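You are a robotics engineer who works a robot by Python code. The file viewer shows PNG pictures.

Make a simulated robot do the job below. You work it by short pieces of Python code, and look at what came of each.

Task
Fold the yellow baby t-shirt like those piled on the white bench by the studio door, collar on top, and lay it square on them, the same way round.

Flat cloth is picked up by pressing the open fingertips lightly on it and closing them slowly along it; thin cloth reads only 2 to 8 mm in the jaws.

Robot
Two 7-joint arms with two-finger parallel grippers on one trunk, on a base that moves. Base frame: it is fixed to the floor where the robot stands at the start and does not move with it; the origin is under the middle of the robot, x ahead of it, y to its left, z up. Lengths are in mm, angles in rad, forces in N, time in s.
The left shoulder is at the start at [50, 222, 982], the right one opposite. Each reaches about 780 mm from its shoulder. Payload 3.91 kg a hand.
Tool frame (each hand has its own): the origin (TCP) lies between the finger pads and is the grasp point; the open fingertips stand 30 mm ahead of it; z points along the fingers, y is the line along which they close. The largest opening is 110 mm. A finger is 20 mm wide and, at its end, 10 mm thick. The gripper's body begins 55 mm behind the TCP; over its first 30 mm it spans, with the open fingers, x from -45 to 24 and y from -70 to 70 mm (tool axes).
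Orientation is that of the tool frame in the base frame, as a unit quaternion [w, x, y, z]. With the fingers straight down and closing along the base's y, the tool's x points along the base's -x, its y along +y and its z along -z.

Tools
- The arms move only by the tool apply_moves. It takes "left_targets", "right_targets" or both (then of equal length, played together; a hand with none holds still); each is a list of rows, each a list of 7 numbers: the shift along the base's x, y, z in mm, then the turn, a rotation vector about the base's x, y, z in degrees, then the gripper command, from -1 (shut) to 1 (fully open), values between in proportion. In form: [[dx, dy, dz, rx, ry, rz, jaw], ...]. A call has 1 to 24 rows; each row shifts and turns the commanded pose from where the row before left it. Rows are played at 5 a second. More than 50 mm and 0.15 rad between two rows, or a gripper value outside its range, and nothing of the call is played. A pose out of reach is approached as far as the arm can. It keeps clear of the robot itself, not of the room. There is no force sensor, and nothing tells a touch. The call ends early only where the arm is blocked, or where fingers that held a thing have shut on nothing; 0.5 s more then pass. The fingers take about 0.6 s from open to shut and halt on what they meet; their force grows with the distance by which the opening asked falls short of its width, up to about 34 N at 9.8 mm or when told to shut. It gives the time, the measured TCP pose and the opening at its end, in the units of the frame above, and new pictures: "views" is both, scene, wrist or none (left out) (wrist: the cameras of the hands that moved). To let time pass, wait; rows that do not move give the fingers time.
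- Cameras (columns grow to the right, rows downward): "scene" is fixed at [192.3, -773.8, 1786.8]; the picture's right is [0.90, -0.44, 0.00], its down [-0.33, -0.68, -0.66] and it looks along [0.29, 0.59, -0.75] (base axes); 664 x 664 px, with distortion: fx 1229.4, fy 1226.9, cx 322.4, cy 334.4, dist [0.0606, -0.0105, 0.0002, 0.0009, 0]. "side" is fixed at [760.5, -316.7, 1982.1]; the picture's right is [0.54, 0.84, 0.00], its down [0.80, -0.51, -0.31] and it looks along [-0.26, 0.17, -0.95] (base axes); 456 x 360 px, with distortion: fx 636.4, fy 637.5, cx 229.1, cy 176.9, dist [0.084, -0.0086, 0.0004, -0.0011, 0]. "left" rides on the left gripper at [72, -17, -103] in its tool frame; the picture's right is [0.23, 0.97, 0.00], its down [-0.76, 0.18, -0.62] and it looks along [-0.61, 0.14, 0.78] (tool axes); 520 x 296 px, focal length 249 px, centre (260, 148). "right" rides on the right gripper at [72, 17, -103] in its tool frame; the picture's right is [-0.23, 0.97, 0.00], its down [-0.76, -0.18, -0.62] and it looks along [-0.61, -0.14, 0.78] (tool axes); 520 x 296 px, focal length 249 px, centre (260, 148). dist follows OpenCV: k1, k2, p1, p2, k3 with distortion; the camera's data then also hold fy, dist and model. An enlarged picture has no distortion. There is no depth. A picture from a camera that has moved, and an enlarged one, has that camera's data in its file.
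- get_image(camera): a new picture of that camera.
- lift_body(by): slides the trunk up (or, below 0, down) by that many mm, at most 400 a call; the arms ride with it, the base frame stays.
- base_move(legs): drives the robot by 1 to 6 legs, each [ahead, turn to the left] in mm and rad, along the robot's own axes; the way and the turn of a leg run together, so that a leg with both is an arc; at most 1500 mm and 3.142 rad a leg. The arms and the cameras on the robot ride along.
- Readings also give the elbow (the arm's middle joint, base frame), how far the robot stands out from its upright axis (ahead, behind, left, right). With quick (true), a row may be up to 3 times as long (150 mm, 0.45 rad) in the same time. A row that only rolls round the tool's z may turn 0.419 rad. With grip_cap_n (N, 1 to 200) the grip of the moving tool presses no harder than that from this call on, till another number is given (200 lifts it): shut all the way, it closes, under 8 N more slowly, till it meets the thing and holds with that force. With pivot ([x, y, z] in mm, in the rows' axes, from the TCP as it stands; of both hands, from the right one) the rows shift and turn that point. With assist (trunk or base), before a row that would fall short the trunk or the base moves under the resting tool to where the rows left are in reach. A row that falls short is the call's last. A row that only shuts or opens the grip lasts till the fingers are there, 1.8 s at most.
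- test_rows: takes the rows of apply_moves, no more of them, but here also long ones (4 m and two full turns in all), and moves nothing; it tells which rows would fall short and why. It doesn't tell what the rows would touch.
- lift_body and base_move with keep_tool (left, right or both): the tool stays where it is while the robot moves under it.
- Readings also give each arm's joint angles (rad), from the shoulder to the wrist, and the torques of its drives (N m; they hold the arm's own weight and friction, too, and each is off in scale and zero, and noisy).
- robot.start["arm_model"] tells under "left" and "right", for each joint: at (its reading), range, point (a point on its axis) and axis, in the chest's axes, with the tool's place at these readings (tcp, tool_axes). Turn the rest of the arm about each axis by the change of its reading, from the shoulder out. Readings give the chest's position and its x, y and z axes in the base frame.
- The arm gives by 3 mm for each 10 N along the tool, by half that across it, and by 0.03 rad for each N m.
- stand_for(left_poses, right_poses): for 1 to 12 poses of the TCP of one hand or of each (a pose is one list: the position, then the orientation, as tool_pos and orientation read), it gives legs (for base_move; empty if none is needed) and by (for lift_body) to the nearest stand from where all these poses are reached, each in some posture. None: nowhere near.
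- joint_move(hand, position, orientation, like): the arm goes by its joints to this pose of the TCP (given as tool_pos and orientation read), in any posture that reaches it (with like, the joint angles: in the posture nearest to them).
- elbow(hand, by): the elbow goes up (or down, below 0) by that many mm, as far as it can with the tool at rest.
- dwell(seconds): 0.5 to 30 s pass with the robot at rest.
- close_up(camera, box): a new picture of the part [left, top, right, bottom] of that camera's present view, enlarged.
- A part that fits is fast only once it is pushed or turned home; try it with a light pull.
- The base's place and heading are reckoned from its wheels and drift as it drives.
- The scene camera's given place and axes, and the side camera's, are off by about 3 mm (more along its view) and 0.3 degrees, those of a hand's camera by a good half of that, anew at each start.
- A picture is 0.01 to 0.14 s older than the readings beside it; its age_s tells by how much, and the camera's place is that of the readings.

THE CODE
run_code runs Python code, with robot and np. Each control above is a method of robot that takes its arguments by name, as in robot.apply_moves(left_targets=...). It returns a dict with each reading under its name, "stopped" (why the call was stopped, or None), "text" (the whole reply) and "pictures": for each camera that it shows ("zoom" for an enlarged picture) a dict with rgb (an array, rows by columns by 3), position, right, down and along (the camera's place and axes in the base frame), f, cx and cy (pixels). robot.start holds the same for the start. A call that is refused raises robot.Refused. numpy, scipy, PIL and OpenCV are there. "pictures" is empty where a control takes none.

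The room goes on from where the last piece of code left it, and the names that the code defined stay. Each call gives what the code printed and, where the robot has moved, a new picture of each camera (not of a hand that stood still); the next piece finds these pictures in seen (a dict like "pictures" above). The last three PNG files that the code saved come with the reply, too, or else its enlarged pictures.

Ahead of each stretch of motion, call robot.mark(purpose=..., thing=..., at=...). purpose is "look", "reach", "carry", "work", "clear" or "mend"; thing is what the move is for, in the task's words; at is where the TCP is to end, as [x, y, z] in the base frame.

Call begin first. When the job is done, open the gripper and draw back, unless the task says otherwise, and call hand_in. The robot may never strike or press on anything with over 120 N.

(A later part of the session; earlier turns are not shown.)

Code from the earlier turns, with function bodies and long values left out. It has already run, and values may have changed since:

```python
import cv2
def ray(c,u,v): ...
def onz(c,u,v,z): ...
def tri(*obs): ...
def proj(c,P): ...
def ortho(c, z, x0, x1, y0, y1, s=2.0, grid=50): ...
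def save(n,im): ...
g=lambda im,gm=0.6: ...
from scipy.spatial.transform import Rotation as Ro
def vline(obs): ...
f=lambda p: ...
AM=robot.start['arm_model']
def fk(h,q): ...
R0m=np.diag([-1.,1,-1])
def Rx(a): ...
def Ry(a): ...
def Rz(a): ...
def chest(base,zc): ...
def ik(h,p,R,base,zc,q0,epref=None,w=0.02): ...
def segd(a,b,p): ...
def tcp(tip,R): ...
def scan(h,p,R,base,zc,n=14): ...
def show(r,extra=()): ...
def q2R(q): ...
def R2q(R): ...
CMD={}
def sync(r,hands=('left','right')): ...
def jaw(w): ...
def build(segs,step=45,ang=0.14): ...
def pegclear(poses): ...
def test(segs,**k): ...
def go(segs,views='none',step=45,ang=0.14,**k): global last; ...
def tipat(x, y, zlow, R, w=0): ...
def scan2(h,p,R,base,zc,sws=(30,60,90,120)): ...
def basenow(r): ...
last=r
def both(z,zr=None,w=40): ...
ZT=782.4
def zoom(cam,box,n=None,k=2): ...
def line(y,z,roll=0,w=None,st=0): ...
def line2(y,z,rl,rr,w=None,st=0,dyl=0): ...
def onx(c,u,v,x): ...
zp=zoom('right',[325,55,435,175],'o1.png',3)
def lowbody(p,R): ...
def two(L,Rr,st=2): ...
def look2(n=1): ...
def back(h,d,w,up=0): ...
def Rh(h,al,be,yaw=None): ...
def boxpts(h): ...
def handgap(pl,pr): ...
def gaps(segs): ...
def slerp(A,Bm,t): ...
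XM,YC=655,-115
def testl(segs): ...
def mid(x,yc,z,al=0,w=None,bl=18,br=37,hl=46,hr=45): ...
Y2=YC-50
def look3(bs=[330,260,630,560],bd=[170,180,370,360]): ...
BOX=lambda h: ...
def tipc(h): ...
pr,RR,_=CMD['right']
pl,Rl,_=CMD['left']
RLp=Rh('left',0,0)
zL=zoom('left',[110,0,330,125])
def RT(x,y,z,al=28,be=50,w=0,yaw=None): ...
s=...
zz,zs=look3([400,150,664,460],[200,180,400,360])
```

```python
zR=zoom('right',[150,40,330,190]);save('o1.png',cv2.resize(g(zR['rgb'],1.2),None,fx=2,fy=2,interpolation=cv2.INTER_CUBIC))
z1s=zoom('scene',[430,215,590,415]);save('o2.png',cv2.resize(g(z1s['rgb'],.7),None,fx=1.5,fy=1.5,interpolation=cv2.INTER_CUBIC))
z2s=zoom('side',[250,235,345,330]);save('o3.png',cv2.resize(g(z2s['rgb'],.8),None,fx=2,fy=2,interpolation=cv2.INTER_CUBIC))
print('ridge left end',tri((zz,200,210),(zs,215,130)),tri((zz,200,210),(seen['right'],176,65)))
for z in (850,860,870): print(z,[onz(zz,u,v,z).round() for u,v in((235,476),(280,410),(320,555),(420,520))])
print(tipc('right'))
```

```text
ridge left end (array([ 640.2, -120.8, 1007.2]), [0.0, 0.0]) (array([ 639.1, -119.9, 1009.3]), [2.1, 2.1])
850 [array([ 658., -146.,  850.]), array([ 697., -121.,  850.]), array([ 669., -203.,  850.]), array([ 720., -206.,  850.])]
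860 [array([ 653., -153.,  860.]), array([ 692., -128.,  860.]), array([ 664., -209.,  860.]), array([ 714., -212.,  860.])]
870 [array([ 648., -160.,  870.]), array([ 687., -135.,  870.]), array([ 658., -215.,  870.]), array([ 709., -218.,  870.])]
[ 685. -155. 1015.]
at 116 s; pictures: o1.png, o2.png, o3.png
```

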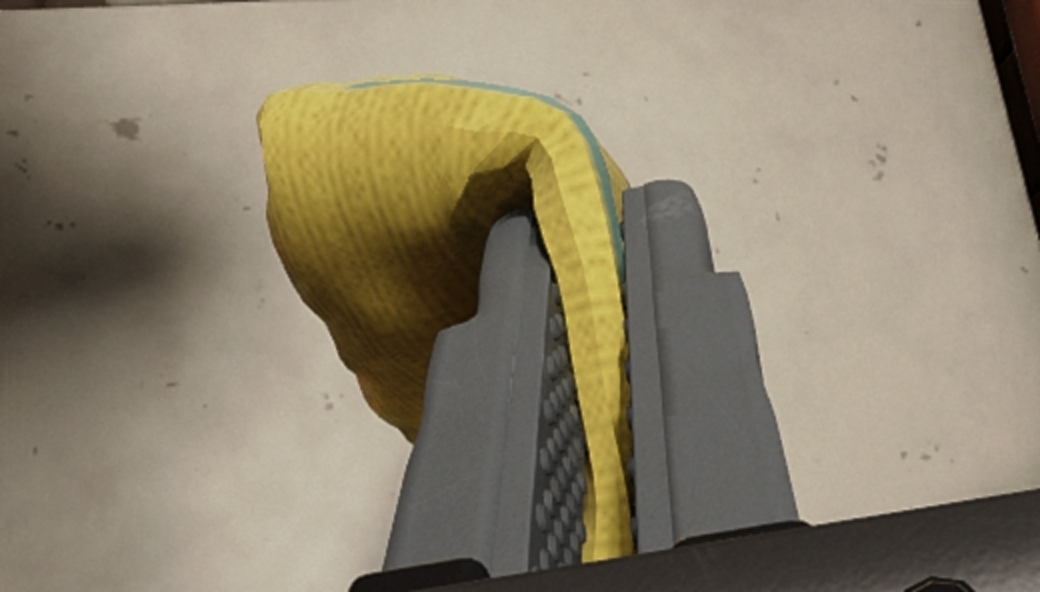

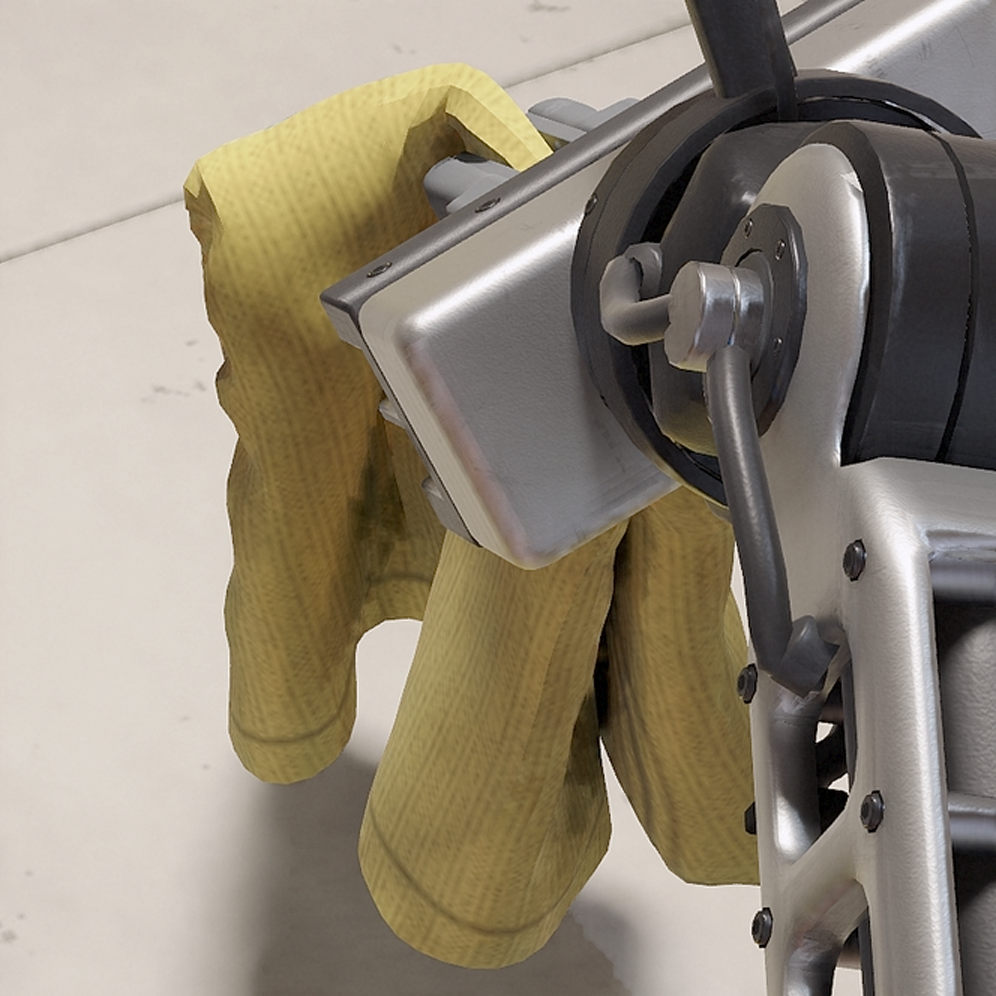

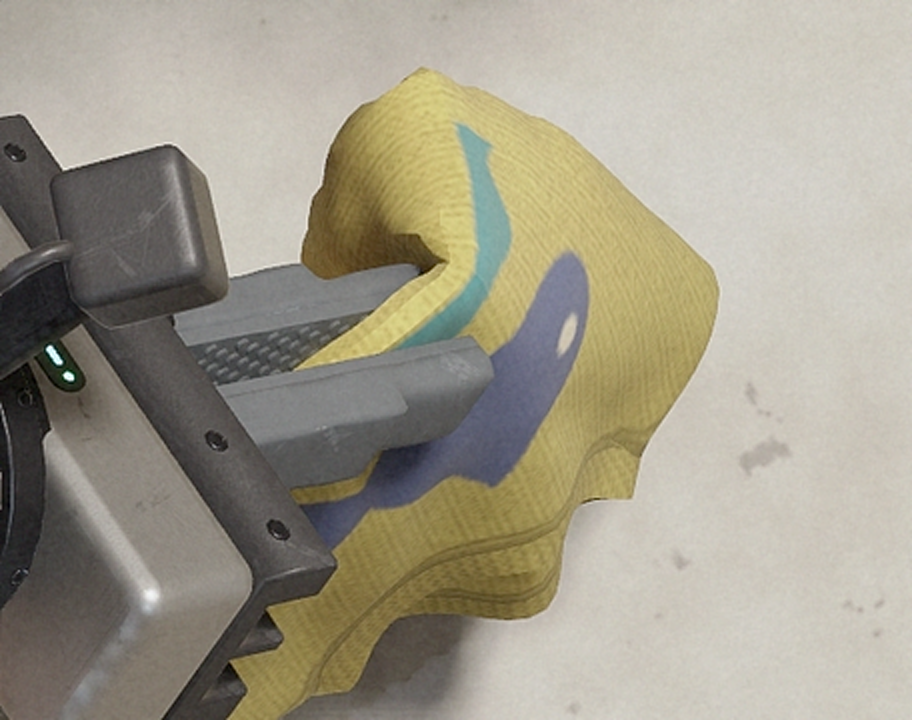

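```python
zl=zoom('side',[70,30,300,230]);save('o1.png',cv2.resize(g(zl['rgb'],.6),None,fx=2.5,fy=2.5,interpolation=cv2.INTER_CUBIC))
zl2=zoom('left',[300,0,520,125]);save('o2.png',cv2.resize(g(zl2['rgb'],.6),None,fx=2,fy=2,interpolation=cv2.INTER_CUBIC))
zl3=zoom('right',[0,70,160,296]);save('o3.png',cv2.resize(g(zl3['rgb'],.7),None,fx=2,fy=2,interpolation=cv2.INTER_CUBIC))
```

```text
at 116 s; pictures: o1.png, o2.png, o3.png
```

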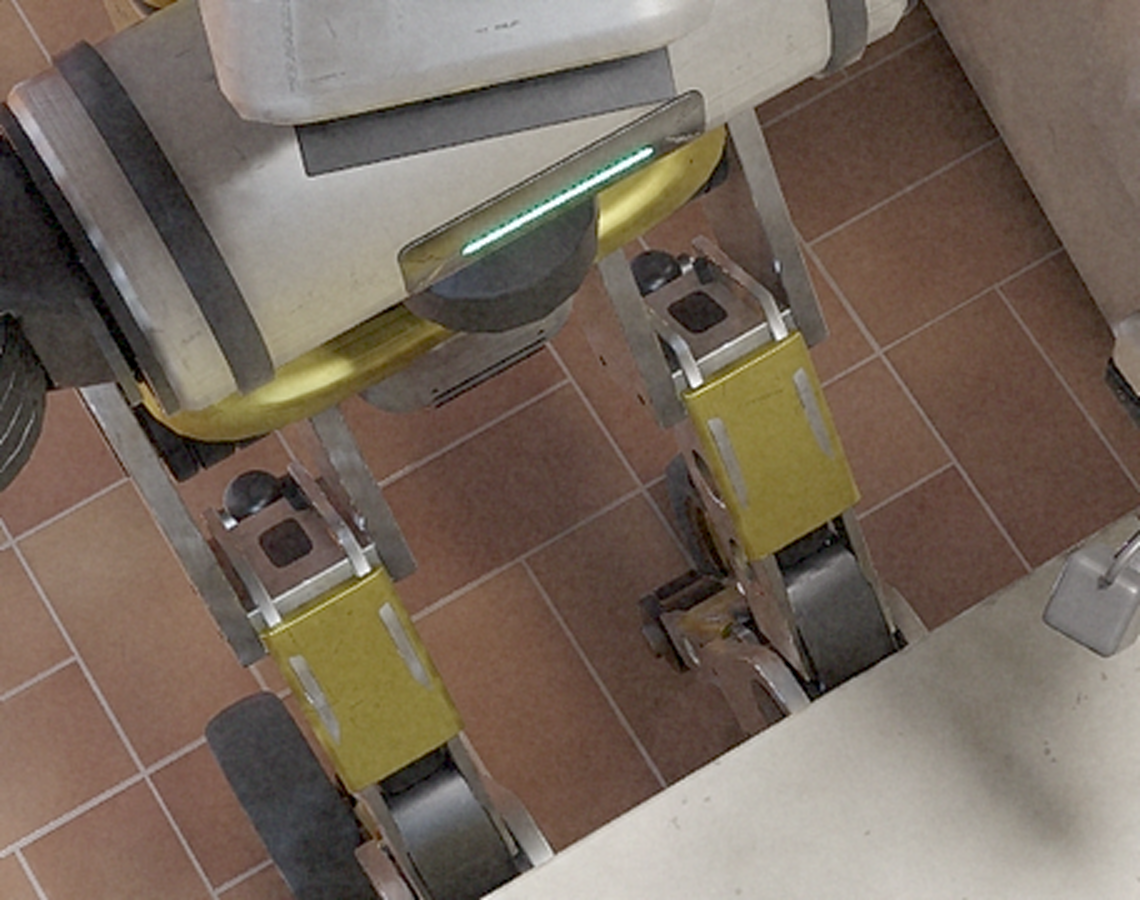

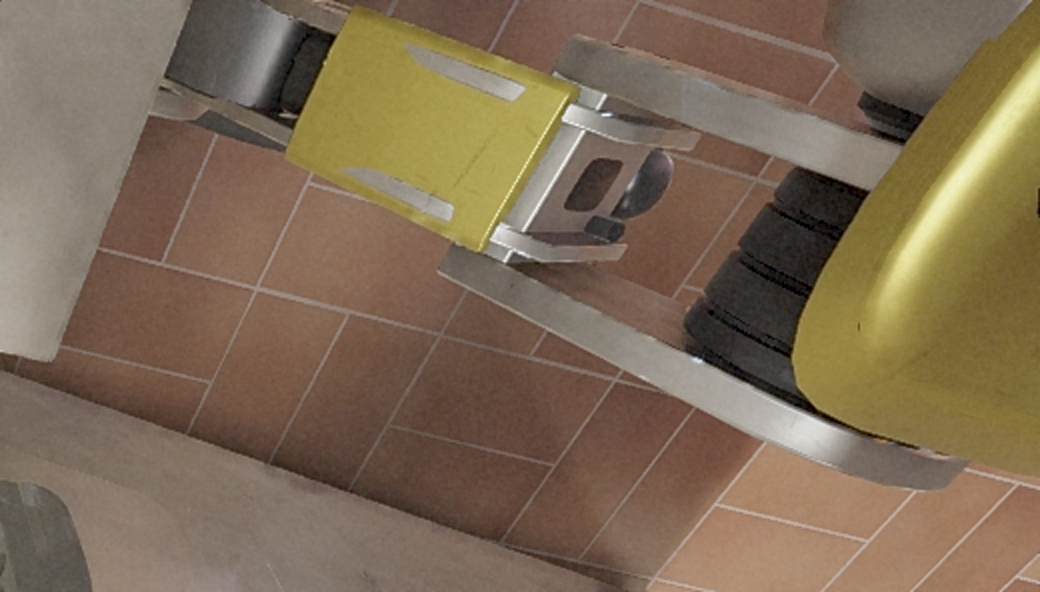

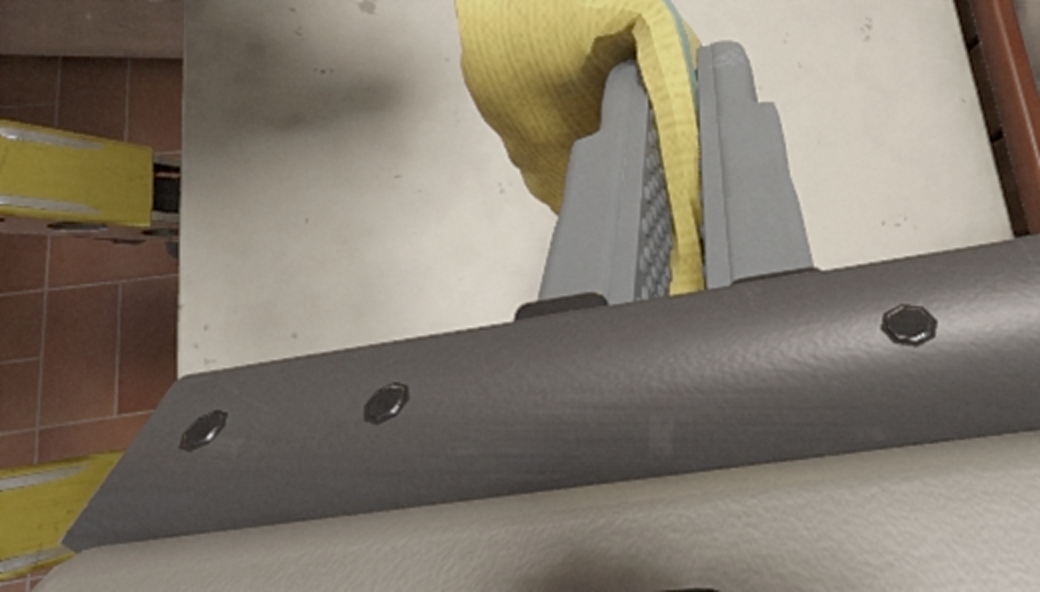

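```python
for nm,(u1,v1),(u2,v2) in (('plate top in',(682,395),(578,88)),('plate top out',(800,333),(483,250)),('plate low in',(752,560),(355,6)),('plate low out',(860,498),(286,158)),('yoke end out',(829,338),(440,272))):
    p,e=tri((zl,u1/2.5,v1/2.5),(zl2,u2/2,v2/2));print(nm,p,e,'rel',(Rz(1.7)@(p-[225,-125,0])).round())
print('belly',[onz(zl,520/2.5,330/2.5,z).round() for z in(950,1000,1050)],[onz(zl,500/2.5,385/2.5,z).round() for z in(750,800,850)],[onz(zl,220/2.5,442/2.5,z).round() for z in(900,950,1000)])
RLo=lambda al,be,yaw=-1.0: Rz(yaw)@Ry(-al)@Rx(be)@Rz(-90)@R0m   # camera outward; be>0 leans the hand to the right
def solve_sw(h,p,R,base,zc,sw,q0):
    c,Rc=chest(base,zc);sh=c+Rc@np.array([50,222 if h=='left' else -222,0]);wr=p-190*R[:,2]
    ax=(wr-sh)/np.linalg.norm(wr-sh);dn=np.array([0,0,-1.]);dn-=ax*(ax@dn);dn/=np.linalg.norm(dn);ou=np.cross(ax,dn)*(1 if h=='left' else -1)
    e=(sh+wr)/2+200*(np.cos(np.radians(sw))*dn+np.sin(np.radians(sw))*ou)
    q,err,P=ik(h,p,R,base,zc,np.array(q0,float),e,0.01);return q,err,P,np.linalg.norm(wr-sh)
def doorgap(P): return round(min(segd(P[1],P[3],(444,315)),segd(P[3],P[5],(444,315)))),round(min(segd(P[1],P[3],(536,355)),segd(P[3],P[5],(536,355))))
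for base,zc in (((270,-105,24),1170),((290,-125,22),1170),((310,-135,22),1170),((300,-110,15),1170)):
    print(base)
    for nm,x,z,al in (('hang',835,1005,30),('mid',765,935,22),('end',697,866,15)):
        R=RLo(al,6);o=[]
        for sw in(-10,15,45):
            q,err,P,d=solve_sw('left',tcp((x,337,z),R),R,base,zc,sw,[.9,.1,0,1.1,0,-1.3,-1.2]);o.append((sw,round(err),doorgap(P)))
            if sw==-10: ql=q.round(2)
        R=Rh('right',al,50);q,err,P,d2=solve_sw('right',tcp((x,292,z),R),R,base,zc,80,[1.5,0,-1.4,.9,-2,.7,-.4])
        print('  ',nm,'L %.0f'%d,ql,o,'R %.0f'%d2,round(err),q.round(2)[:2],P[3].round())
```

```text
plate top in [263.7 -45.3 678.8] [3.2, 3.2] rel [ 36.  81. 679.]
plate top out [274.3  17.  694.9] [2.3, 2.3] rel [ 45. 143. 695.]
plate low in [326.9 -46.6 589.2] [2.6, 2.6] rel [100.  81. 589.]
plate low out [332.6  16.5 601.1] [2.5, 2.5] rel [103. 145. 601.]
yoke end out [279.3  31.5 681.6] [2.8, 2.8] rel [ 50. 158. 682.]
belly [array([ 311., -143.,  950.]), array([ 333., -151., 1000.]), array([ 354., -160., 1050.])] [array([ 243., -131.,  750.]), array([ 264., -139.,  800.]), array([ 285., -146.,  850.])] [array([ 266., -262.,  900.]), array([ 289., -265.,  950.]), array([ 311., -267., 1000.])]
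(270, -105, 24)
   hang L 538 [ 1.15 -0.12  0.14  0.96 -0.06 -1.58 -1.99] [(-10, 0, (122, 118)), (15, 0, (72, 86)), (45, 0, (20, 52))] R 546 0 [ 1.43 -0.01] [ 666. -148. 1130.]
   mid L 499 [ 0.9  -0.11  0.14  1.25 -0.1  -1.74 -2.06] [(-10, 0, (117, 106)), (15, 0, (59, 75)), (45, 0, (1, 39))] R 522 0 [1.31 0.03] [ 664. -159. 1094.]
   end L 468 [ 0.68 -0.1   0.15  1.43 -0.14 -1.81 -2.13] [(-10, 0, (104, 89)), (15, 0, (52, 66)), (45, 0, (5, 38))] R 510 0 [1.2  0.01] [ 652. -158. 1061.]
(290, -125, 22)
   hang L 520 [ 1.08 -0.05  0.17  1.1  -0.04 -1.66 -2.04] [(-10, 0, (139, 129)), (15, 0, (81, 91)), (45, 0, (21, 51))] R 556 0 [ 1.43 -0.14] [ 665. -147. 1132.]
   mid L 482 [ 0.85 -0.05  0.19  1.35 -0.08 -1.8  -2.11] [(-10, 0, (131, 114)), (15, 0, (68, 80)), (45, 0, (2, 41))] R 534 0 [ 1.31 -0.1 ] [ 665. -159. 1096.]
   end L 452 [ 0.63 -0.05  0.23  1.52 -0.12 -1.85 -2.19] [(-10, 0, (116, 94)), (15, 0, (61, 71)), (45, 0, (2, 41))] R 524 0 [ 1.2  -0.12] [ 651. -158. 1063.]
(310, -135, 22)
   hang L 506 [ 1.04 -0.03  0.19  1.2  -0.02 -1.72 -2.07] [(-10, 0, (149, 135)), (15, 0, (87, 94)), (45, 0, (22, 49))] R 552 0 [ 1.43 -0.16] [ 682. -153. 1131.]
   mid L 469 [ 0.81 -0.03  0.22  1.43 -0.06 -1.84 -2.15] [(-10, 0, (140, 118)), (15, 0, (74, 83)), (45, 0, (4, 42))] R 532 0 [ 1.31 -0.13] [ 679. -161. 1096.]
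   end L 440 [ 0.6  -0.03  0.26  1.58 -0.11 -1.88 -2.23] [(-10, 0, (124, 97)), (15, 0, (68, 73)), (45, 0, (5, 43))] R 524 0 [ 1.2  -0.16] [ 664. -158. 1063.]
(300, -110, 15)
   hang L 478 [ 0.96  0.03  0.23  1.37 -0.04 -1.8  -2.04] [(-10, 0, (141, 134)), (15, 0, (76, 82)), (45, 0, (9, 28))] R 564 0 [ 1.44 -0.29] [ 647. -140. 1134.]
   mid L 440 [ 0.74  0.02  0.28  1.58 -0.08 -1.91 -2.12] [(-10, 0, (137, 117)), (15, 0, (59, 75)), (45, 0, (20, 27))] R 541 0 [ 1.31 -0.23] [ 650. -156. 1098.]
   end L 412 [ 0.52 -0.01  0.34  1.72 -0.12 -1.94 -2.21] [(-10, 0, (121, 96)), (15, 0, (57, 68)), (45, 0, (12, 33))] R 530 0 [ 1.2  -0.24] [ 638. -157. 1064.]
at 116 s; pictures: none, as the robot has not moved
```

```python
B,ZC=basenow(last)
ZN=1220
# left posture after the trunk has risen with both tools kept
pl,Rl,_=CMD['left']
qa,err,P=ik('left',pl,Rl,B,ZN,np.array(last['left_joint angles']));print(qa.round(2),err,P[3].round(),doorgap(P))
def jpath(qa,qb,base,zc,n=9,pr=True):
    c,Rc=chest(base,zc);T=[]
    for s in np.linspace(0,1,n):
        t,Rt,P=fk('left',qa+(qb-qa)*s);T.append((Rc@t+c,Rc@Rt,(Rc@P.T).T+c))
    a,b=T[0][0],T[-1][0];dev=max(np.linalg.norm(t-(a+(b-a)*np.clip((t-a)@(b-a)/((b-a)@(b-a)),0,1))) for t,_,_ in T)
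    if pr:
        for t,R,P in T: print('   ',t.round(),R[:,2].round(2),'elbow',P[3].round(),doorgap(P),'gap',handgap((t,R),CMD['right'][:2]),'peg',pegclear([(t,R)]))
    return round(dev)
for al,tip in ((35,(709,20,1030)),(60,(740,50,1090)),(80,(750,60,1140))):
    R=RLo(al,6,-1.7);p=tcp(tip,R)
    qb,err,P,d=solve_sw('left',p,R,B,ZN,0,[.6,0,0,1.7,0,-1.3,-1.2]);print(al,qb.round(2),round(err),round(d));print(' dev',jpath(qa,qb,B,ZN))
```

```text
[ 1.81  0.75 -1.58  2.17 -1.35  1.59 -0.13] 0.0002791213280552717 [ 513.  274. 1274.] (75, 84)
35 [ 0.44 -0.31 -0.14  2.15 -0.47 -1.98 -1.68] 0 315
    [ 565.  -10. 1095.] [-0.  0. -1.] elbow [ 513.  274. 1274.] (75, 84) gap 96 peg 214
    [ 518. -144. 1125.] [-0.17 -0.53 -0.83] elbow [ 540.  241. 1240.] (112, 114) gap 63 peg 218
    [ 472. -233. 1218.] [-0.35 -0.87 -0.35] elbow [ 557.  207. 1198.] (143, 150) gap 82 peg 272
    [ 469. -253. 1342.] [-0.32 -0.91  0.27] elbow [ 562.  171. 1152.] (170, 186) gap 128 peg 271
    [ 528. -205. 1438.] [-0.   -0.65  0.76] elbow [ 554.  135. 1105.] (194, 221) gap 138 peg 272
    [ 631. -120. 1452.] [ 0.49 -0.26  0.83] elbow [ 534.   99. 1060.] (218, 256) gap 137 peg 283
    [ 723.  -35. 1364.] [0.9  0.09 0.44] elbow [ 503.   64. 1022.] (241, 293) gap 137 peg 234
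    [ 750.   14. 1209.] [ 0.95  0.21 -0.23] elbow [463.  30. 992.] (263, 331) gap 136 peg 173
    [ 692.   17. 1054.] [ 0.57  0.09 -0.81] elbow [417.  -4. 973.] (274, 355) gap 133 peg 147
 dev 397
60 [ 0.37 -0.07 -0.18  2.3  -0.27 -1.65 -1.49] 0 275
    [ 565.  -10. 1095.] [-0.  0. -1.] elbow [ 513.  274. 1274.] (75, 84) gap 96 peg 214
    [ 512. -129. 1117.] [-0.2  -0.49 -0.85] elbow [ 536.  249. 1237.] (105, 106) gap 69 peg 222
    [ 465. -210. 1196.] [-0.38 -0.82 -0.42] elbow [ 550.  223. 1194.] (129, 133) gap 82 peg 266
    [ 457. -235. 1304.] [-0.38 -0.91  0.15] elbow [ 552.  196. 1147.] (149, 160) gap 122 peg 270
    [ 505. -203. 1396.] [-0.11 -0.77  0.63] elbow [ 544.  170. 1099.] (167, 186) gap 140 peg 272
    [ 594. -134. 1426.] [ 0.34 -0.47  0.82] elbow [ 524.  143. 1052.] (185, 212) gap 145 peg 284
    [ 686.  -53. 1373.] [ 0.78 -0.15  0.6 ] elbow [ 493.  117. 1010.] (203, 242) gap 147 peg 249
    [ 735.   12. 1252.] [0.99 0.05 0.09] elbow [453.  91. 976.] (224, 277) gap 154 peg 189
    [ 714.   48. 1105.] [ 0.86  0.08 -0.5 ] elbow [407.  65. 951.] (252, 311) gap 170 peg 179
 dev 363
80 [ 0.26 -0.04 -0.16  2.36 -0.28 -1.24 -1.45] 0 260
    [ 565.  -10. 1095.] [-0.  0. -1.] elbow [ 513.  274. 1274.] (75, 84) gap 96 peg 214
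    [ 509. -120. 1109.] [-0.21 -0.44 -0.87] elbow [ 536.  250. 1234.] (104, 105) gap 72 peg 224
    [ 456. -197. 1176.] [-0.42 -0.76 -0.49] elbow [ 548.  225. 1187.] (127, 131) gap 89 peg 264
    [ 439. -226. 1274.] [-0.46 -0.89  0.04] elbow [ 548.  199. 1136.] (146, 156) gap 116 peg 268
    [ 474. -205. 1366.] [-0.26 -0.81  0.53] elbow [ 536.  174. 1085.] (162, 181) gap 137 peg 268
    [ 553. -147. 1410.] [ 0.15 -0.57  0.81] elbow [ 511.  149. 1037.] (177, 208) gap 144 peg 278
    [ 646.  -70. 1382.] [ 0.61 -0.28  0.74] elbow [475. 124. 994.] (194, 239) gap 146 peg 261
    [ 712.    4. 1284.] [ 0.93 -0.04  0.37] elbow [429.  99. 961.] (217, 278) gap 157 peg 202
    [ 721.   58. 1145.] [ 0.98  0.08 -0.17] elbow [377.  75. 938.] (249, 306) gap 187 peg 190
 dev 346
at 116 s; pictures: none, as the robot has not moved
```

```python
def jac(h,q):
    t,R,P=fk(h,q);J=np.zeros((6,7))
    for i in range(7):
        d=np.zeros(7);d[i]=1e-5;t2,R2,_=fk(h,q+d);J[:3,i]=(t2-t)/1e-5/300;J[3:,i]=Ro.from_matrix(R2@R.T).as_rotvec()/1e-5
    return t,R,P,J
def track(h,q,way,base,zc,n=6,lim=True):
    c,Rc=chest(base,zc);q=np.array(q,float);rg=np.array(AM[h]['range']);out=[]
    for p,R in way:
        pl,Rl=Rc.T@(np.array(p,float)-c),Rc.T@R;t0,R0_,_=fk(h,q)
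        for s in np.linspace(0,1,n+1)[1:]:
            pt,Rt=t0+(pl-t0)*s,slerp(R0_,Rl,s)
            for it in range(4):
                t,Rr,P,J=jac(h,q);e=np.r_[(pt-t)/300,Ro.from_matrix(Rt@Rr.T).as_rotvec()]
                dq=J.T@np.linalg.solve(J@J.T+1e-5*np.eye(6),e)
                bad=(q+dq<rg[:,0])|(q+dq>rg[:,1])
                if bad.any():
                    J[:,bad]=0;dq=J.T@np.linalg.solve(J@J.T+1e-5*np.eye(6),e)
                q=np.clip(q+dq,rg[:,0],rg[:,1])
        t,Rr,P=fk(h,q);out.append((q.copy(),(Rc@P.T).T+c,np.linalg.norm(t-pl)))
    return out
o=track('left',[1.244,0.648,-1.604,2.51,-2.389,1.45,0.236],[((560,-60,930),Rh('left',8,8)),((570,-25,1020),RLp),((565,-10,1095),RLp)],B,ZC)
print(o[-1][0].round(2),o[-1][1][3].round(),'real [2.021,0.691,-1.431,1.988,-1.072,1.806,-0.183] 504 261 1209')
o=track('left',[2.51,0.188,-1.99,1.723,-0.665,1.349,-1.923],[((690,-158,935),Ry(-20)@R0m),((791,-168,831),Rz(-.8)@Ry(-30)@R0m)],B,ZC)
print(o[-1][0].round(2),o[-1][1][3].round(),'real [1.717,-0.033,-2.192,1.239,-1.789,0.906,-1.656] 577 58 1134')
o=track('right',[0.833,1.004,-1.487,2.288,-2.349,0.9,0.0],[RT(600,-162,870,24)[:2],RT(685,-155,1015,18)[:2]],B,ZC)
print(o[-1][0].round(2),o[-1][1][3].round(),'real [1.459,0.792,-1.272,1.902,-1.346,0.918,-0.684] 484 -556 1082')
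o=track('left',[1.278,0.667,-1.452,1.812,-1.674,1.281,-0.45],[mid(*a)['left'][:2] for a in((657,YC,ZT),(712,YC-12,ZT+150,8),(735,YC-45,ZT+170,20),(668,Y2,ZT+100,28),(552,Y2,ZT+10,24))],B,ZC)
print([x[1][3].round() for x in o],'real 520 253 1019 | . | 555 214 1097 | 540 237 1059 | 523 234 996')
```

```text
[ 1.81  0.65 -1.17  1.99 -1.15  1.97 -0.1 ] [ 527.  251. 1166.] real [2.021,0.691,-1.431,1.988,-1.072,1.806,-0.183] 504 261 1209
[ 1.9  -0.23 -2.55  1.24 -1.43  0.63 -1.64] [ 556.    7. 1180.] real [1.717,-0.033,-2.192,1.239,-1.789,0.906,-1.656] 577 58 1134
[ 1.43  0.79 -1.23  1.9  -1.36  0.94 -0.69] [ 484. -556. 1077.] real [1.459,0.792,-1.272,1.902,-1.346,0.918,-0.684] 484 -556 1082
[array([ 522.,  250., 1019.]), array([ 546.,  232., 1088.]), array([ 555.,  214., 1099.]), array([ 541.,  236., 1063.]), array([ 526.,  232., 1000.])] real 520 253 1019 | . | 555 214 1097 | 540 237 1059 | 523 234 996
at 116 s; pictures: none, as the robot has not moved
```

```python
robot.mark(purpose='mend',thing='left hand to the drooping end of the fold',at=[740,170,1005])
r=robot.lift_body(by=115,keep_tool='right');last=r;show(r,('trunk travel left (down, up)',))
sync(r,('left',));print('right moved',np.array(r['right_tool_pos'])-CMD['right'][0])
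B,ZC=basenow(r);qa=np.array(r['left_joint angles'])
R=RLo(80,0,-1.7);p=tcp((785,50,1170),R)
qb,err,P,d=solve_sw('left',p,R,B,ZC,-5,[.6,0,0,1.7,0,-1.3,-1.2]);print(qb.round(2),round(err),round(d))
qm=qa+(qb-qa)*.5;qm[4]=-.2;qm[5]=.35
print(jpath(qa,qm,B,ZC,6));print(jpath(qm,qb,B,ZC,6))
```

```text
stopped None
time 118.8
left_tool_pos [565.8, -9.6, 1208.6]
left_orientation [0.002, -0.699, 0.715, 0.001]
left_grip_width 40.5
left_elbow [504.0, 261.0, 1323.0]
left_joint angles [2.018, 0.693, -1.431, 1.99, -1.073, 1.806, -0.182]
left_joint torques [6.85, -0.85, 3.56, -2.51, 0.06, -0.05, 0.0]
right_tool_pos [678.8, -176.3, 1030.9]
right_orientation [-0.19, 0.594, 0.673, 0.398]
right_grip_width 8.5
right_elbow [472.0, -558.0, 1148.0]
right_joint angles [1.241, 0.803, -1.393, 1.885, -1.484, 0.712, -0.813]
right_joint torques [12.98, 0.25, 7.39, 1.65, 0.29, -0.79, 0.04]
robot x, y, heading [224.7, -123.2, -0.028]
chest position [225.4, -127.3, 1216.6]
stands out [500.0, 290.0, 460.0, 490.0]
trunk travel left (down, up) [-459.0, 23.0]
right moved [ 0.23894669  1.55149788 -2.43982034]
[ 0.44 -0.12 -0.05  2.25 -0.11 -1.29 -1.61] 0 289
    [ 566.  -10. 1209.] [ 0.  0. -1.] elbow [ 504.  262. 1324.] (79, 99) gap 166 peg 258
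    [ 514.  -96. 1209.] [-0.24 -0.33 -0.91] elbow [ 529.  241. 1294.] (107, 114) gap 127 peg 273
    [ 458. -158. 1247.] [-0.49 -0.59 -0.64] elbow [ 549.  220. 1259.] (131, 136) gap 127 peg 305
    [ 421. -190. 1314.] [-0.66 -0.72 -0.24] elbow [ 561.  199. 1220.] (150, 158) gap 165 peg 318
    [ 420. -192. 1390.] [-0.65 -0.73  0.22] elbow [ 566.  177. 1177.] (166, 180) gap 181 peg 300
    [ 458. -172. 1452.] [-0.46 -0.66  0.6 ] elbow [ 562.  156. 1133.] (181, 201) gap 174 peg 296
119
    [ 458. -172. 1452.] [-0.46 -0.66  0.6 ] elbow [ 562.  156. 1133.] (181, 201) gap 174 peg 296
    [ 532. -143. 1479.] [-0.09 -0.57  0.81] elbow [ 549.  135. 1090.] (194, 221) gap 170 peg 294
    [ 619.  -96. 1466.] [ 0.33 -0.43  0.84] elbow [ 528.  114. 1049.] (208, 241) gap 173 peg 296
    [ 699.  -42. 1405.] [ 0.71 -0.26  0.66] elbow [ 500.   93. 1013.] (222, 264) gap 173 peg 268
    [ 750.   10. 1303.] [ 0.95 -0.11  0.29] elbow [465.  73. 982.] (239, 291) gap 172 peg 205
    [ 755.   51. 1175.] [ 0.98 -0.03 -0.17] elbow [425.  52. 958.] (258, 299) gap 192 peg 180
131
at 119 s; pictures: scene, left, side
```

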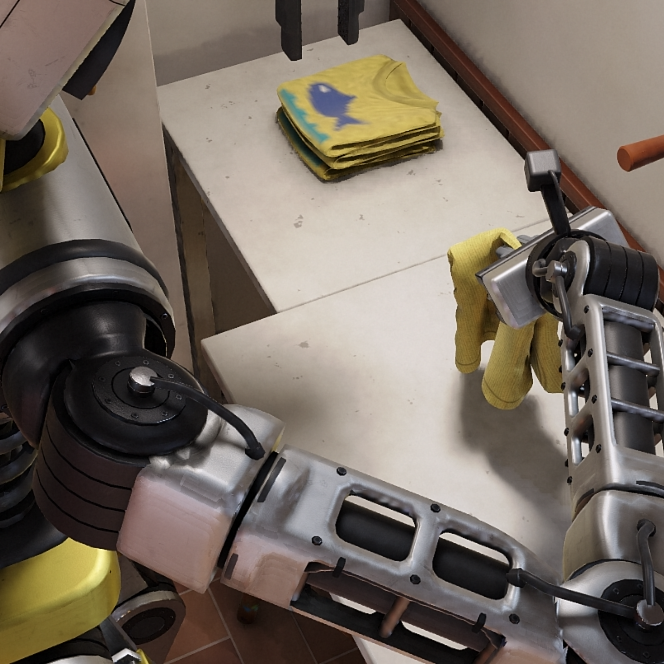

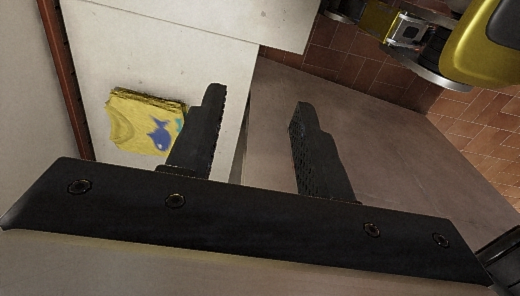

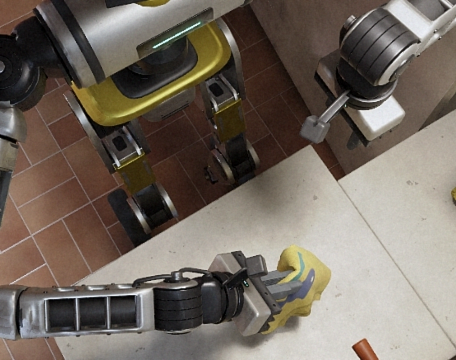

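```python
zPL=zoom('left',[85,70,215,175]);save('o1.png',cv2.resize(zPL['rgb'],None,fx=2,fy=2,interpolation=cv2.INTER_CUBIC))
c,Rc=chest(B,ZC)
def pts(qa,qb,n=7):
    o=[]
    for s in np.linspace(0,1,n):
        t,Rt,P=fk('left',qa+(qb-qa)*s);o.append((Rc@t+c,(Rc@P.T).T+c))
    return o
def cost(qm):
    tot=0
    for a,b in((qa,qm),(qm,qb)):
        o=pts(a,b);T=np.array([x[0] for x in o]);tot+=np.linalg.norm(np.diff(T,axis=0),axis=1).sum()+60*np.linalg.norm(b-a)
        A,Bb=T[0],T[-1];dev=max(np.linalg.norm(t-(A+(Bb-A)*np.clip((t-A)@(Bb-A)/((Bb-A)@(Bb-A)),0,1))) for t in T)
        tot+=8*max(0,dev-150)+5*np.maximum(0,520-T[:,0]).sum()+5*np.maximum(0,T[:,0]-770).sum()+5*max(0,min(A[2],Bb[2])-15-T[:,2].min())
        for _,P in o[1:]:
            tot+=5*max(0,95-min(segd(P[1],P[3],(444,315)),segd(P[3],P[5],(444,315))))
        tot+=5*np.maximum(0,1230-T[T[:,1]<-70,2]).sum()
    return tot
from scipy.optimize import minimize
o=minimize(cost,np.array([1.3,.3,-.8,1.8,-.4,.1,-.9]),method='Nelder-Mead',options=dict(maxfev=500));qm=o.x;print(qm.round(2),o.fun)
print(jpath(qa,qm,B,ZC,6));print(jpath(qm,qb,B,ZC,6))
```

```text
[ 0.92  0.57 -0.66  1.93 -0.43  0.09 -0.62] 1098.1179333993284
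    [ 566.  -10. 1209.] [ 0.  0. -1.] elbow [ 504.  262. 1324.] (79, 99) gap 166 peg 258
    [ 544.  -93. 1207.] [-0.21 -0.44 -0.88] elbow [ 525.  256. 1277.] (94, 100) gap 103 peg 256
    [ 536. -152. 1247.] [-0.35 -0.78 -0.52] elbow [ 535.  250. 1227.] (103, 105) gap 96 peg 247
    [ 562. -174. 1304.] [-0.3  -0.95 -0.05] elbow [ 535.  246. 1175.] (106, 109) gap 109 peg 246
    [ 627. -153. 1345.] [-0.04 -0.93  0.37] elbow [ 523.  242. 1123.] (104, 114) gap 124 peg 225
    [ 715.  -94. 1340.] [ 0.37 -0.74  0.57] elbow [ 500.  238. 1074.] (95, 122) gap 142 peg 193
148
    [ 715.  -94. 1340.] [ 0.37 -0.74  0.57] elbow [ 500.  238. 1074.] (95, 122) gap 142 peg 193
    [ 732.  -69. 1359.] [ 0.55 -0.52  0.66] elbow [ 498.  203. 1043.] (124, 157) gap 152 peg 202
    [ 751.  -32. 1350.] [ 0.74 -0.3   0.61] elbow [ 489.  166. 1014.] (155, 195) gap 160 peg 205
    [ 767.    6. 1312.] [ 0.9  -0.13  0.42] elbow [473. 129. 990.] (189, 235) gap 169 peg 194
    [ 771.   35. 1250.] [ 0.99 -0.03  0.14] elbow [451.  90. 971.] (224, 278) gap 181 peg 180
    [ 755.   51. 1175.] [ 0.98 -0.03 -0.17] elbow [425.  52. 958.] (258, 299) gap 192 peg 180
66
at 119 s; pictures: o1.png
```

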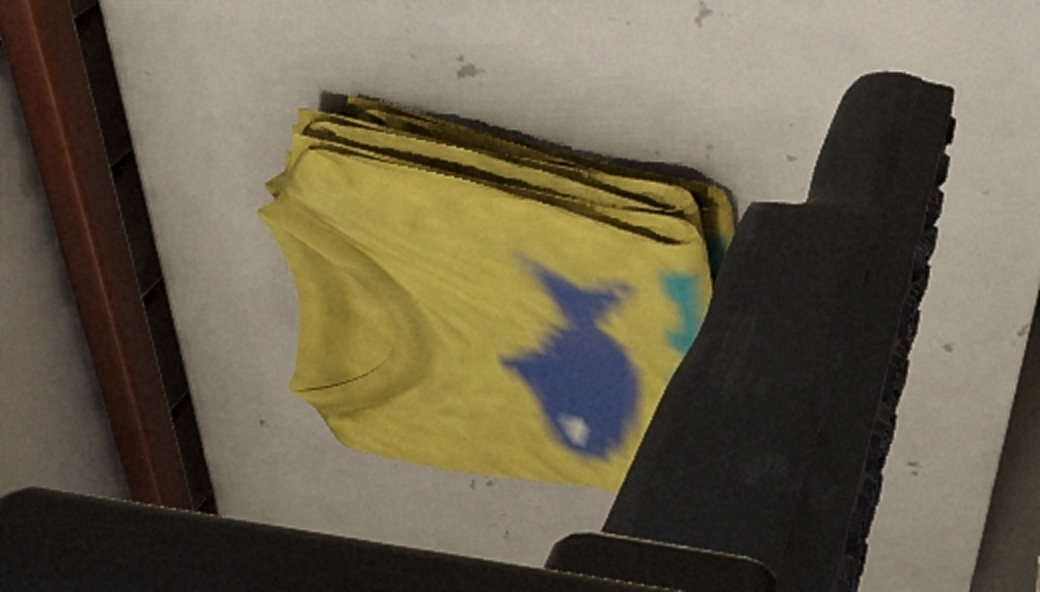

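```python
print('pile eye',tri((zPL,287,215),(zp,942/3,358/3)),'collarL',tri((zPL,145,193),(zp,897/3,680/3)),'tail',tri((zPL,257,127),(zp,770/3,590/3)),'loop',tri((zPL,343,121),(zp,728/3,418/3)))
qm[1]=0.48;qm[0]=0.98
print(jpath(qa,qm,B,ZC,6,False),jpath(qm,qb,B,ZC,6,False))
def jm(q):
    t,Rt,P=fk('left',q);p=Rc@t+c;R=Rc@Rt
    r=robot.joint_move(hand='left',position=[float(x) for x in p],orientation=[float(x) for x in R2q(R)],like=[float(x) for x in q])
    print(r['stopped'],r['time'],r['left_tool_pos'],r['left_elbow'],r['left_joint angles'],'asked',q.round(2));return r
last=jm(qm)
if np.abs(np.array(last['left_joint angles'])-qm).max()<0.6: last=jm(qb)
sync(last,('left',));show(last)
```

```text
pile eye (array([741.4, 334.9, 841.4]), [1.5, 1.5]) collarL (array([858.2, 337.1, 839.4]), [1.4, 1.4]) tail (array([760.5, 249.6, 841.6]), [1.7, 1.7]) loop (array([696.1, 230.5, 839.6]), [0.5, 0.5])
150 71
Traceback (most recent call last):
  File "code55", line 8, in <module>
    last=jm(qm)
  File "code55", line 6, in jm
    r=robot.joint_move(hand='left',position=[float(x) for x in p],orientation=[float(x) for x in R2q(R)],like=[float(x) for x in q])
Refused: it found no way there; nothing moved
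at 119 s; pictures: scene, side
```

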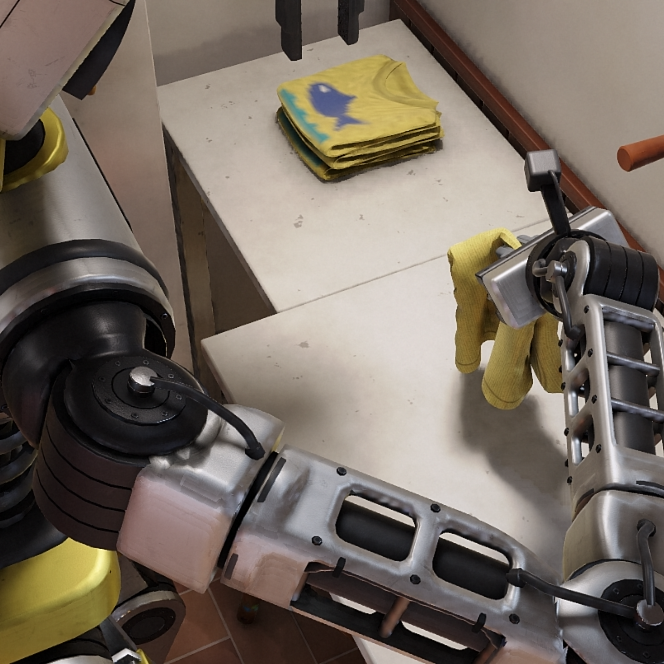

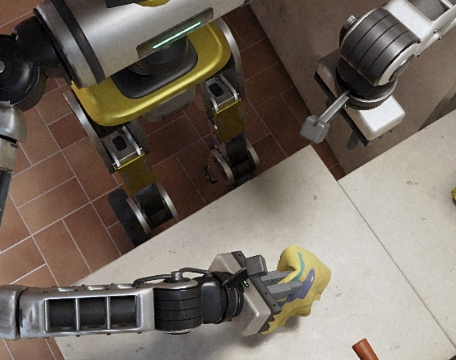

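```python
def way_of(qs,n):
    W=[]
    for a,b in zip(qs[:-1],qs[1:]):
        for s in np.linspace(0,1,n+1)[1:]:
            t,Rt,P=fk('left',a+(b-a)*s);W.append((Rc@t+c,Rc@Rt))
    return W
# keep the elbow where min-norm motion leaves it: wrist joints first, arm reaching a little forward
for q1_,q2_ in (([1.85,.55,-1.3,1.8,-.55,.75,-.6],[1.55,.42,-1.15,1.7,.35,-.5,-1.2]),([1.8,.5,-1.3,1.7,-.2,.7,-.6],[1.5,.4,-1.15,1.65,.8,-.6,-1.4])):
    W=way_of([qa,np.array(q1_),np.array(q2_)],5)
    o=track('left',qa,W,B,ZC,n=4)
    for (p,R),(q,P,e) in zip(W,o): print(p.round(),R[:,2].round(2),R[:,0].round(2),q.round(2),P[3].round(),doorgap(P),handgap((p,R),CMD['right'][:2]),pegclear([(p,R)]))
    print()
```

```text
[ 557.  -62. 1216.] [-0.09 -0.24 -0.97] [-0.11 -0.96  0.25] [ 1.94  0.66 -1.35  1.95 -0.99  1.63 -0.24] [ 517.  253. 1309.] (93, 104) 123 253
[ 549. -111. 1235.] [-0.18 -0.47 -0.86] [-0.14 -0.86  0.5 ] [ 1.86  0.62 -1.26  1.91 -0.93  1.45 -0.3 ] [ 529.  242. 1294.] (106, 113) 100 264
[ 546. -154. 1266.] [-0.24 -0.67 -0.7 ] [-0.13 -0.69  0.71] [ 1.78  0.57 -1.18  1.88 -0.88  1.26 -0.34] [ 540.  231. 1277.] (119, 124) 95 268
[ 550. -188. 1305.] [-0.27 -0.83 -0.49] [-0.08 -0.49  0.87] [ 1.71  0.52 -1.11  1.84 -0.85  1.07 -0.37] [ 549.  218. 1262.] (132, 137) 119 281
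[ 563. -213. 1347.] [-0.25 -0.93 -0.26] [-0.01 -0.26  0.96] [ 1.65  0.47 -1.04  1.8  -0.85  0.88 -0.39] [ 557.  206. 1247.] (144, 151) 147 298
[ 584. -228. 1391.] [-0.18 -0.98  0.03] [0.12 0.01 0.99] [ 1.57  0.43 -0.98  1.78 -0.84  0.63 -0.37] [ 563.  193. 1226.] (154, 164) 163 301
[ 623. -230. 1422.] [-0.02 -0.97  0.25] [0.24 0.24 0.94] [ 1.54  0.42 -1.    1.76 -0.88  0.35 -0.28] [ 564.  190. 1220.] (157, 168) 169 287
[ 675. -223. 1432.] [ 0.21 -0.9   0.37] [0.34 0.42 0.84] [ 1.67  0.47 -1.21  1.74 -0.89 -0.   -0.08] [ 557.  204. 1251.] (145, 153) 163 272
[ 729. -211. 1417.] [ 0.45 -0.82  0.36] [0.4  0.55 0.74] [ 1.93  0.5  -1.58  1.72 -0.61 -0.32 -0.02] [ 540.  211. 1311.] (135, 144) 153 252
[ 776. -197. 1376.] [ 0.66 -0.72  0.21] [0.45 0.61 0.65] [ 2.09  0.46 -1.85  1.7  -0.24 -0.47 -0.06] [ 527.  200. 1349.] (139, 155) 138 219

[ 548.  -68. 1218.] [-0.17 -0.27 -0.95] [-0.09 -0.95  0.28] [ 1.92  0.65 -1.34  1.93 -0.93  1.62 -0.24] [ 520.  250. 1306.] (96, 107) 123 261
[ 534. -122. 1245.] [-0.32 -0.51 -0.8 ] [-0.07 -0.83  0.56] [ 1.82  0.59 -1.24  1.87 -0.8   1.43 -0.28] [ 534.  236. 1286.] (113, 119) 110 268
[ 531. -167. 1287.] [-0.41 -0.72 -0.57] [ 0.03 -0.63  0.77] [ 1.73  0.53 -1.15  1.82 -0.71  1.23 -0.3 ] [ 547.  221. 1266.] (130, 135) 118 275
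[ 543. -201. 1335.] [-0.42 -0.86 -0.29] [ 0.19 -0.4   0.9 ] [ 1.65  0.47 -1.07  1.76 -0.64  1.01 -0.31] [ 557.  204. 1247.] (145, 152) 132 289
[ 573. -222. 1383.] [-0.34 -0.94 -0.01] [ 0.36 -0.14  0.92] [ 1.58  0.41 -1.01  1.7  -0.61  0.79 -0.3 ] [ 564.  189. 1230.] (158, 169) 147 292
[ 613. -230. 1416.] [-0.17 -0.96  0.23] [0.49 0.12 0.87] [ 1.52  0.38 -0.97  1.69 -0.62  0.51 -0.28] [ 567.  181. 1214.] (164, 177) 158 278
[ 665. -229. 1426.] [ 0.08 -0.93  0.36] [0.57 0.34 0.75] [ 1.54  0.4  -1.05  1.68 -0.65  0.21 -0.18] [ 566.  185. 1218.] (161, 172) 152 265
[ 720. -223. 1409.] [ 0.34 -0.88  0.34] [0.61 0.48 0.63] [ 1.71  0.46 -1.33  1.67 -0.58 -0.09 -0.03] [ 557.  201. 1259.] (147, 155) 140 249
[ 765. -215. 1366.] [ 0.54 -0.82  0.19] [0.64 0.55 0.54] [ 1.95  0.47 -1.69  1.66 -0.3  -0.27  0.04] [ 541.  202. 1316.] (142, 153) 123 217
[ 789. -208. 1302.] [ 0.64 -0.76 -0.07] [0.69 0.54 0.48] [ 2.16  0.39 -2.02  1.65  0.01 -0.27  0.06] [ 524.  183. 1366.] (152, 172) 101 171
at 119 s; pictures: none, as the robot has not moved
```

```python
W=way_of([qa,np.array([1.7,.5,-1.15,1.75,-.95,.45,-.45])],4)
W=[(p+np.array([12,8,6])*(i+1),R) for i,(p,R) in enumerate(W)]
o=track('left',qa,W,B,ZC,n=4)
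for (p,R),(q,P,e) in zip(W,o): print(p.round(),R[:,2].round(2),R[:,0].round(2),q.round(2),P[3].round(),doorgap(P),handgap((p,R),CMD['right'][:2]),pegclear([(p,R)]))
print(jpath(o[-1][0],qb,B,ZC,7))
s=[({'left':(p,R,70)},None) for p,R in W];test(s)
```

```text
[ 587.  -84. 1229.] [-0.02 -0.38 -0.92] [-0.09 -0.92  0.39] [ 1.91  0.65 -1.32  1.88 -1.06  1.52 -0.28] [ 520.  250. 1303.] (96, 106) 97 230
[ 610. -145. 1277.] [-0.04 -0.72 -0.7 ] [-0.12 -0.69  0.72] [ 1.8   0.59 -1.2   1.77 -1.02  1.24 -0.38] [ 536.  236. 1282.] (114, 119) 85 247
[ 641. -184. 1344.] [-0.03 -0.93 -0.36] [-0.11 -0.35  0.93] [ 1.7   0.52 -1.07  1.66 -0.99  0.97 -0.47] [ 550.  218. 1259.] (132, 138) 137 276
[ 683. -193. 1418.] [ 0.04 -1.    0.03] [-0.09  0.03  1.  ] [ 1.6   0.44 -0.93  1.53 -0.95  0.72 -0.56] [ 561.  196. 1237.] (152, 161) 194 310
    [ 683. -193. 1418.] [ 0.04 -1.    0.03] elbow [ 561.  196. 1237.] (152, 161) gap 194 peg 310
    [ 662. -195. 1461.] [ 0.01 -0.89  0.45] elbow [ 568.  171. 1185.] (171, 186) gap 206 peg 285
    [ 675. -153. 1485.] [ 0.17 -0.65  0.74] elbow [ 562.  147. 1130.] (187, 210) gap 188 peg 248
    [ 714.  -89. 1468.] [ 0.47 -0.36  0.81] elbow [ 544.  123. 1077.] (202, 232) gap 164 peg 240
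    [ 757.  -25. 1401.] [ 0.77 -0.13  0.62] elbow [ 514.   99. 1029.] (218, 257) gap 163 peg 238
    [ 776.   23. 1295.] [ 0.97 -0.01  0.25] elbow [473.  75. 988.] (236, 286) gap 174 peg 193
    [ 755.   51. 1175.] [ 0.98 -0.03 -0.17] elbow [425.  52. 958.] (258, 299) gap 192 peg 180
115
rows 12 peg {'left': 230}
every row is in reach
at 119 s; pictures: scene, side
```

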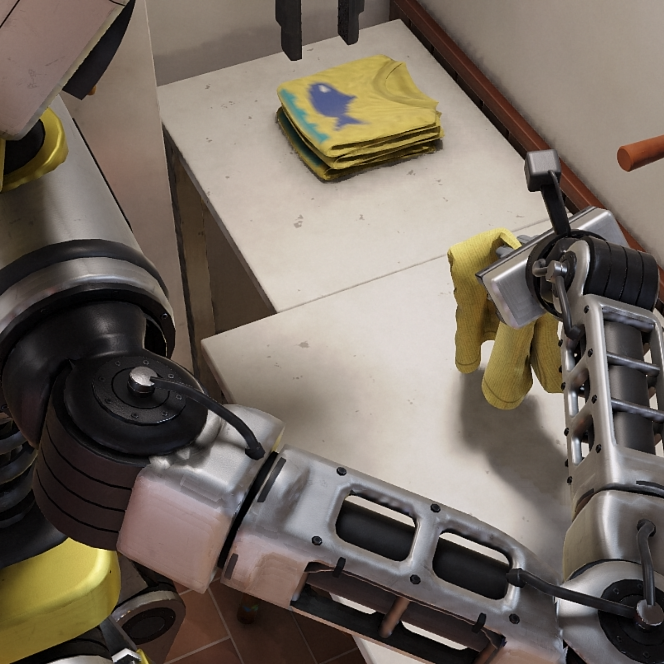

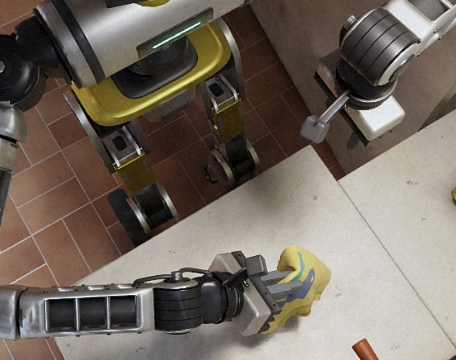

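```python
done=False
try:
    last=jm(qb);done=True
except robot.Refused as e: print('direct:',e)
if not done:
    go(s);print(last['left_joint angles'])
    try:
        last=jm(qb);done=True
    except robot.Refused as e: print('second:',e)
if done: sync(last,('left',))
show(last)
```

```text
stopped (left hand): the arm was blocked; the commanded pose is now the measured one 123.1 [674.3, -139.4, 1300.5] [498.0, 298.0, 1241.0] [1.682, 0.85, -1.52, 2.162, -0.253, -0.326, -0.093] asked [ 0.44 -0.12 -0.05  2.25 -0.11 -1.29 -1.61]
stopped stopped (left hand): the arm was blocked; the commanded pose is now the measured one
time 123.1
left_tool_pos [674.3, -139.4, 1300.5]
left_orientation [0.682, 0.636, 0.027, 0.36]
left_grip_width 40.5
left_elbow [498.0, 298.0, 1241.0]
left_joint angles [1.682, 0.85, -1.52, 2.162, -0.253, -0.326, -0.093]
left_joint torques [7.06, -0.13, 4.13, -1.37, -0.07, -0.46, -0.12]
right_tool_pos [678.3, -176.9, 1031.1]
right_orientation [-0.19, 0.593, 0.674, 0.398]
right_grip_width 8.5
right_elbow [472.0, -558.0, 1149.0]
right_joint angles [1.239, 0.806, -1.391, 1.885, -1.484, 0.712, -0.817]
right_joint torques [12.0, 0.61, 7.18, 1.36, 0.26, -0.85, -0.04]
robot x, y, heading [224.9, -122.9, -0.028]
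chest position [225.0, -127.2, 1216.8]
stands out [500.0, 290.0, 490.0, 490.0]
at 123 s; pictures: scene, left, side
```

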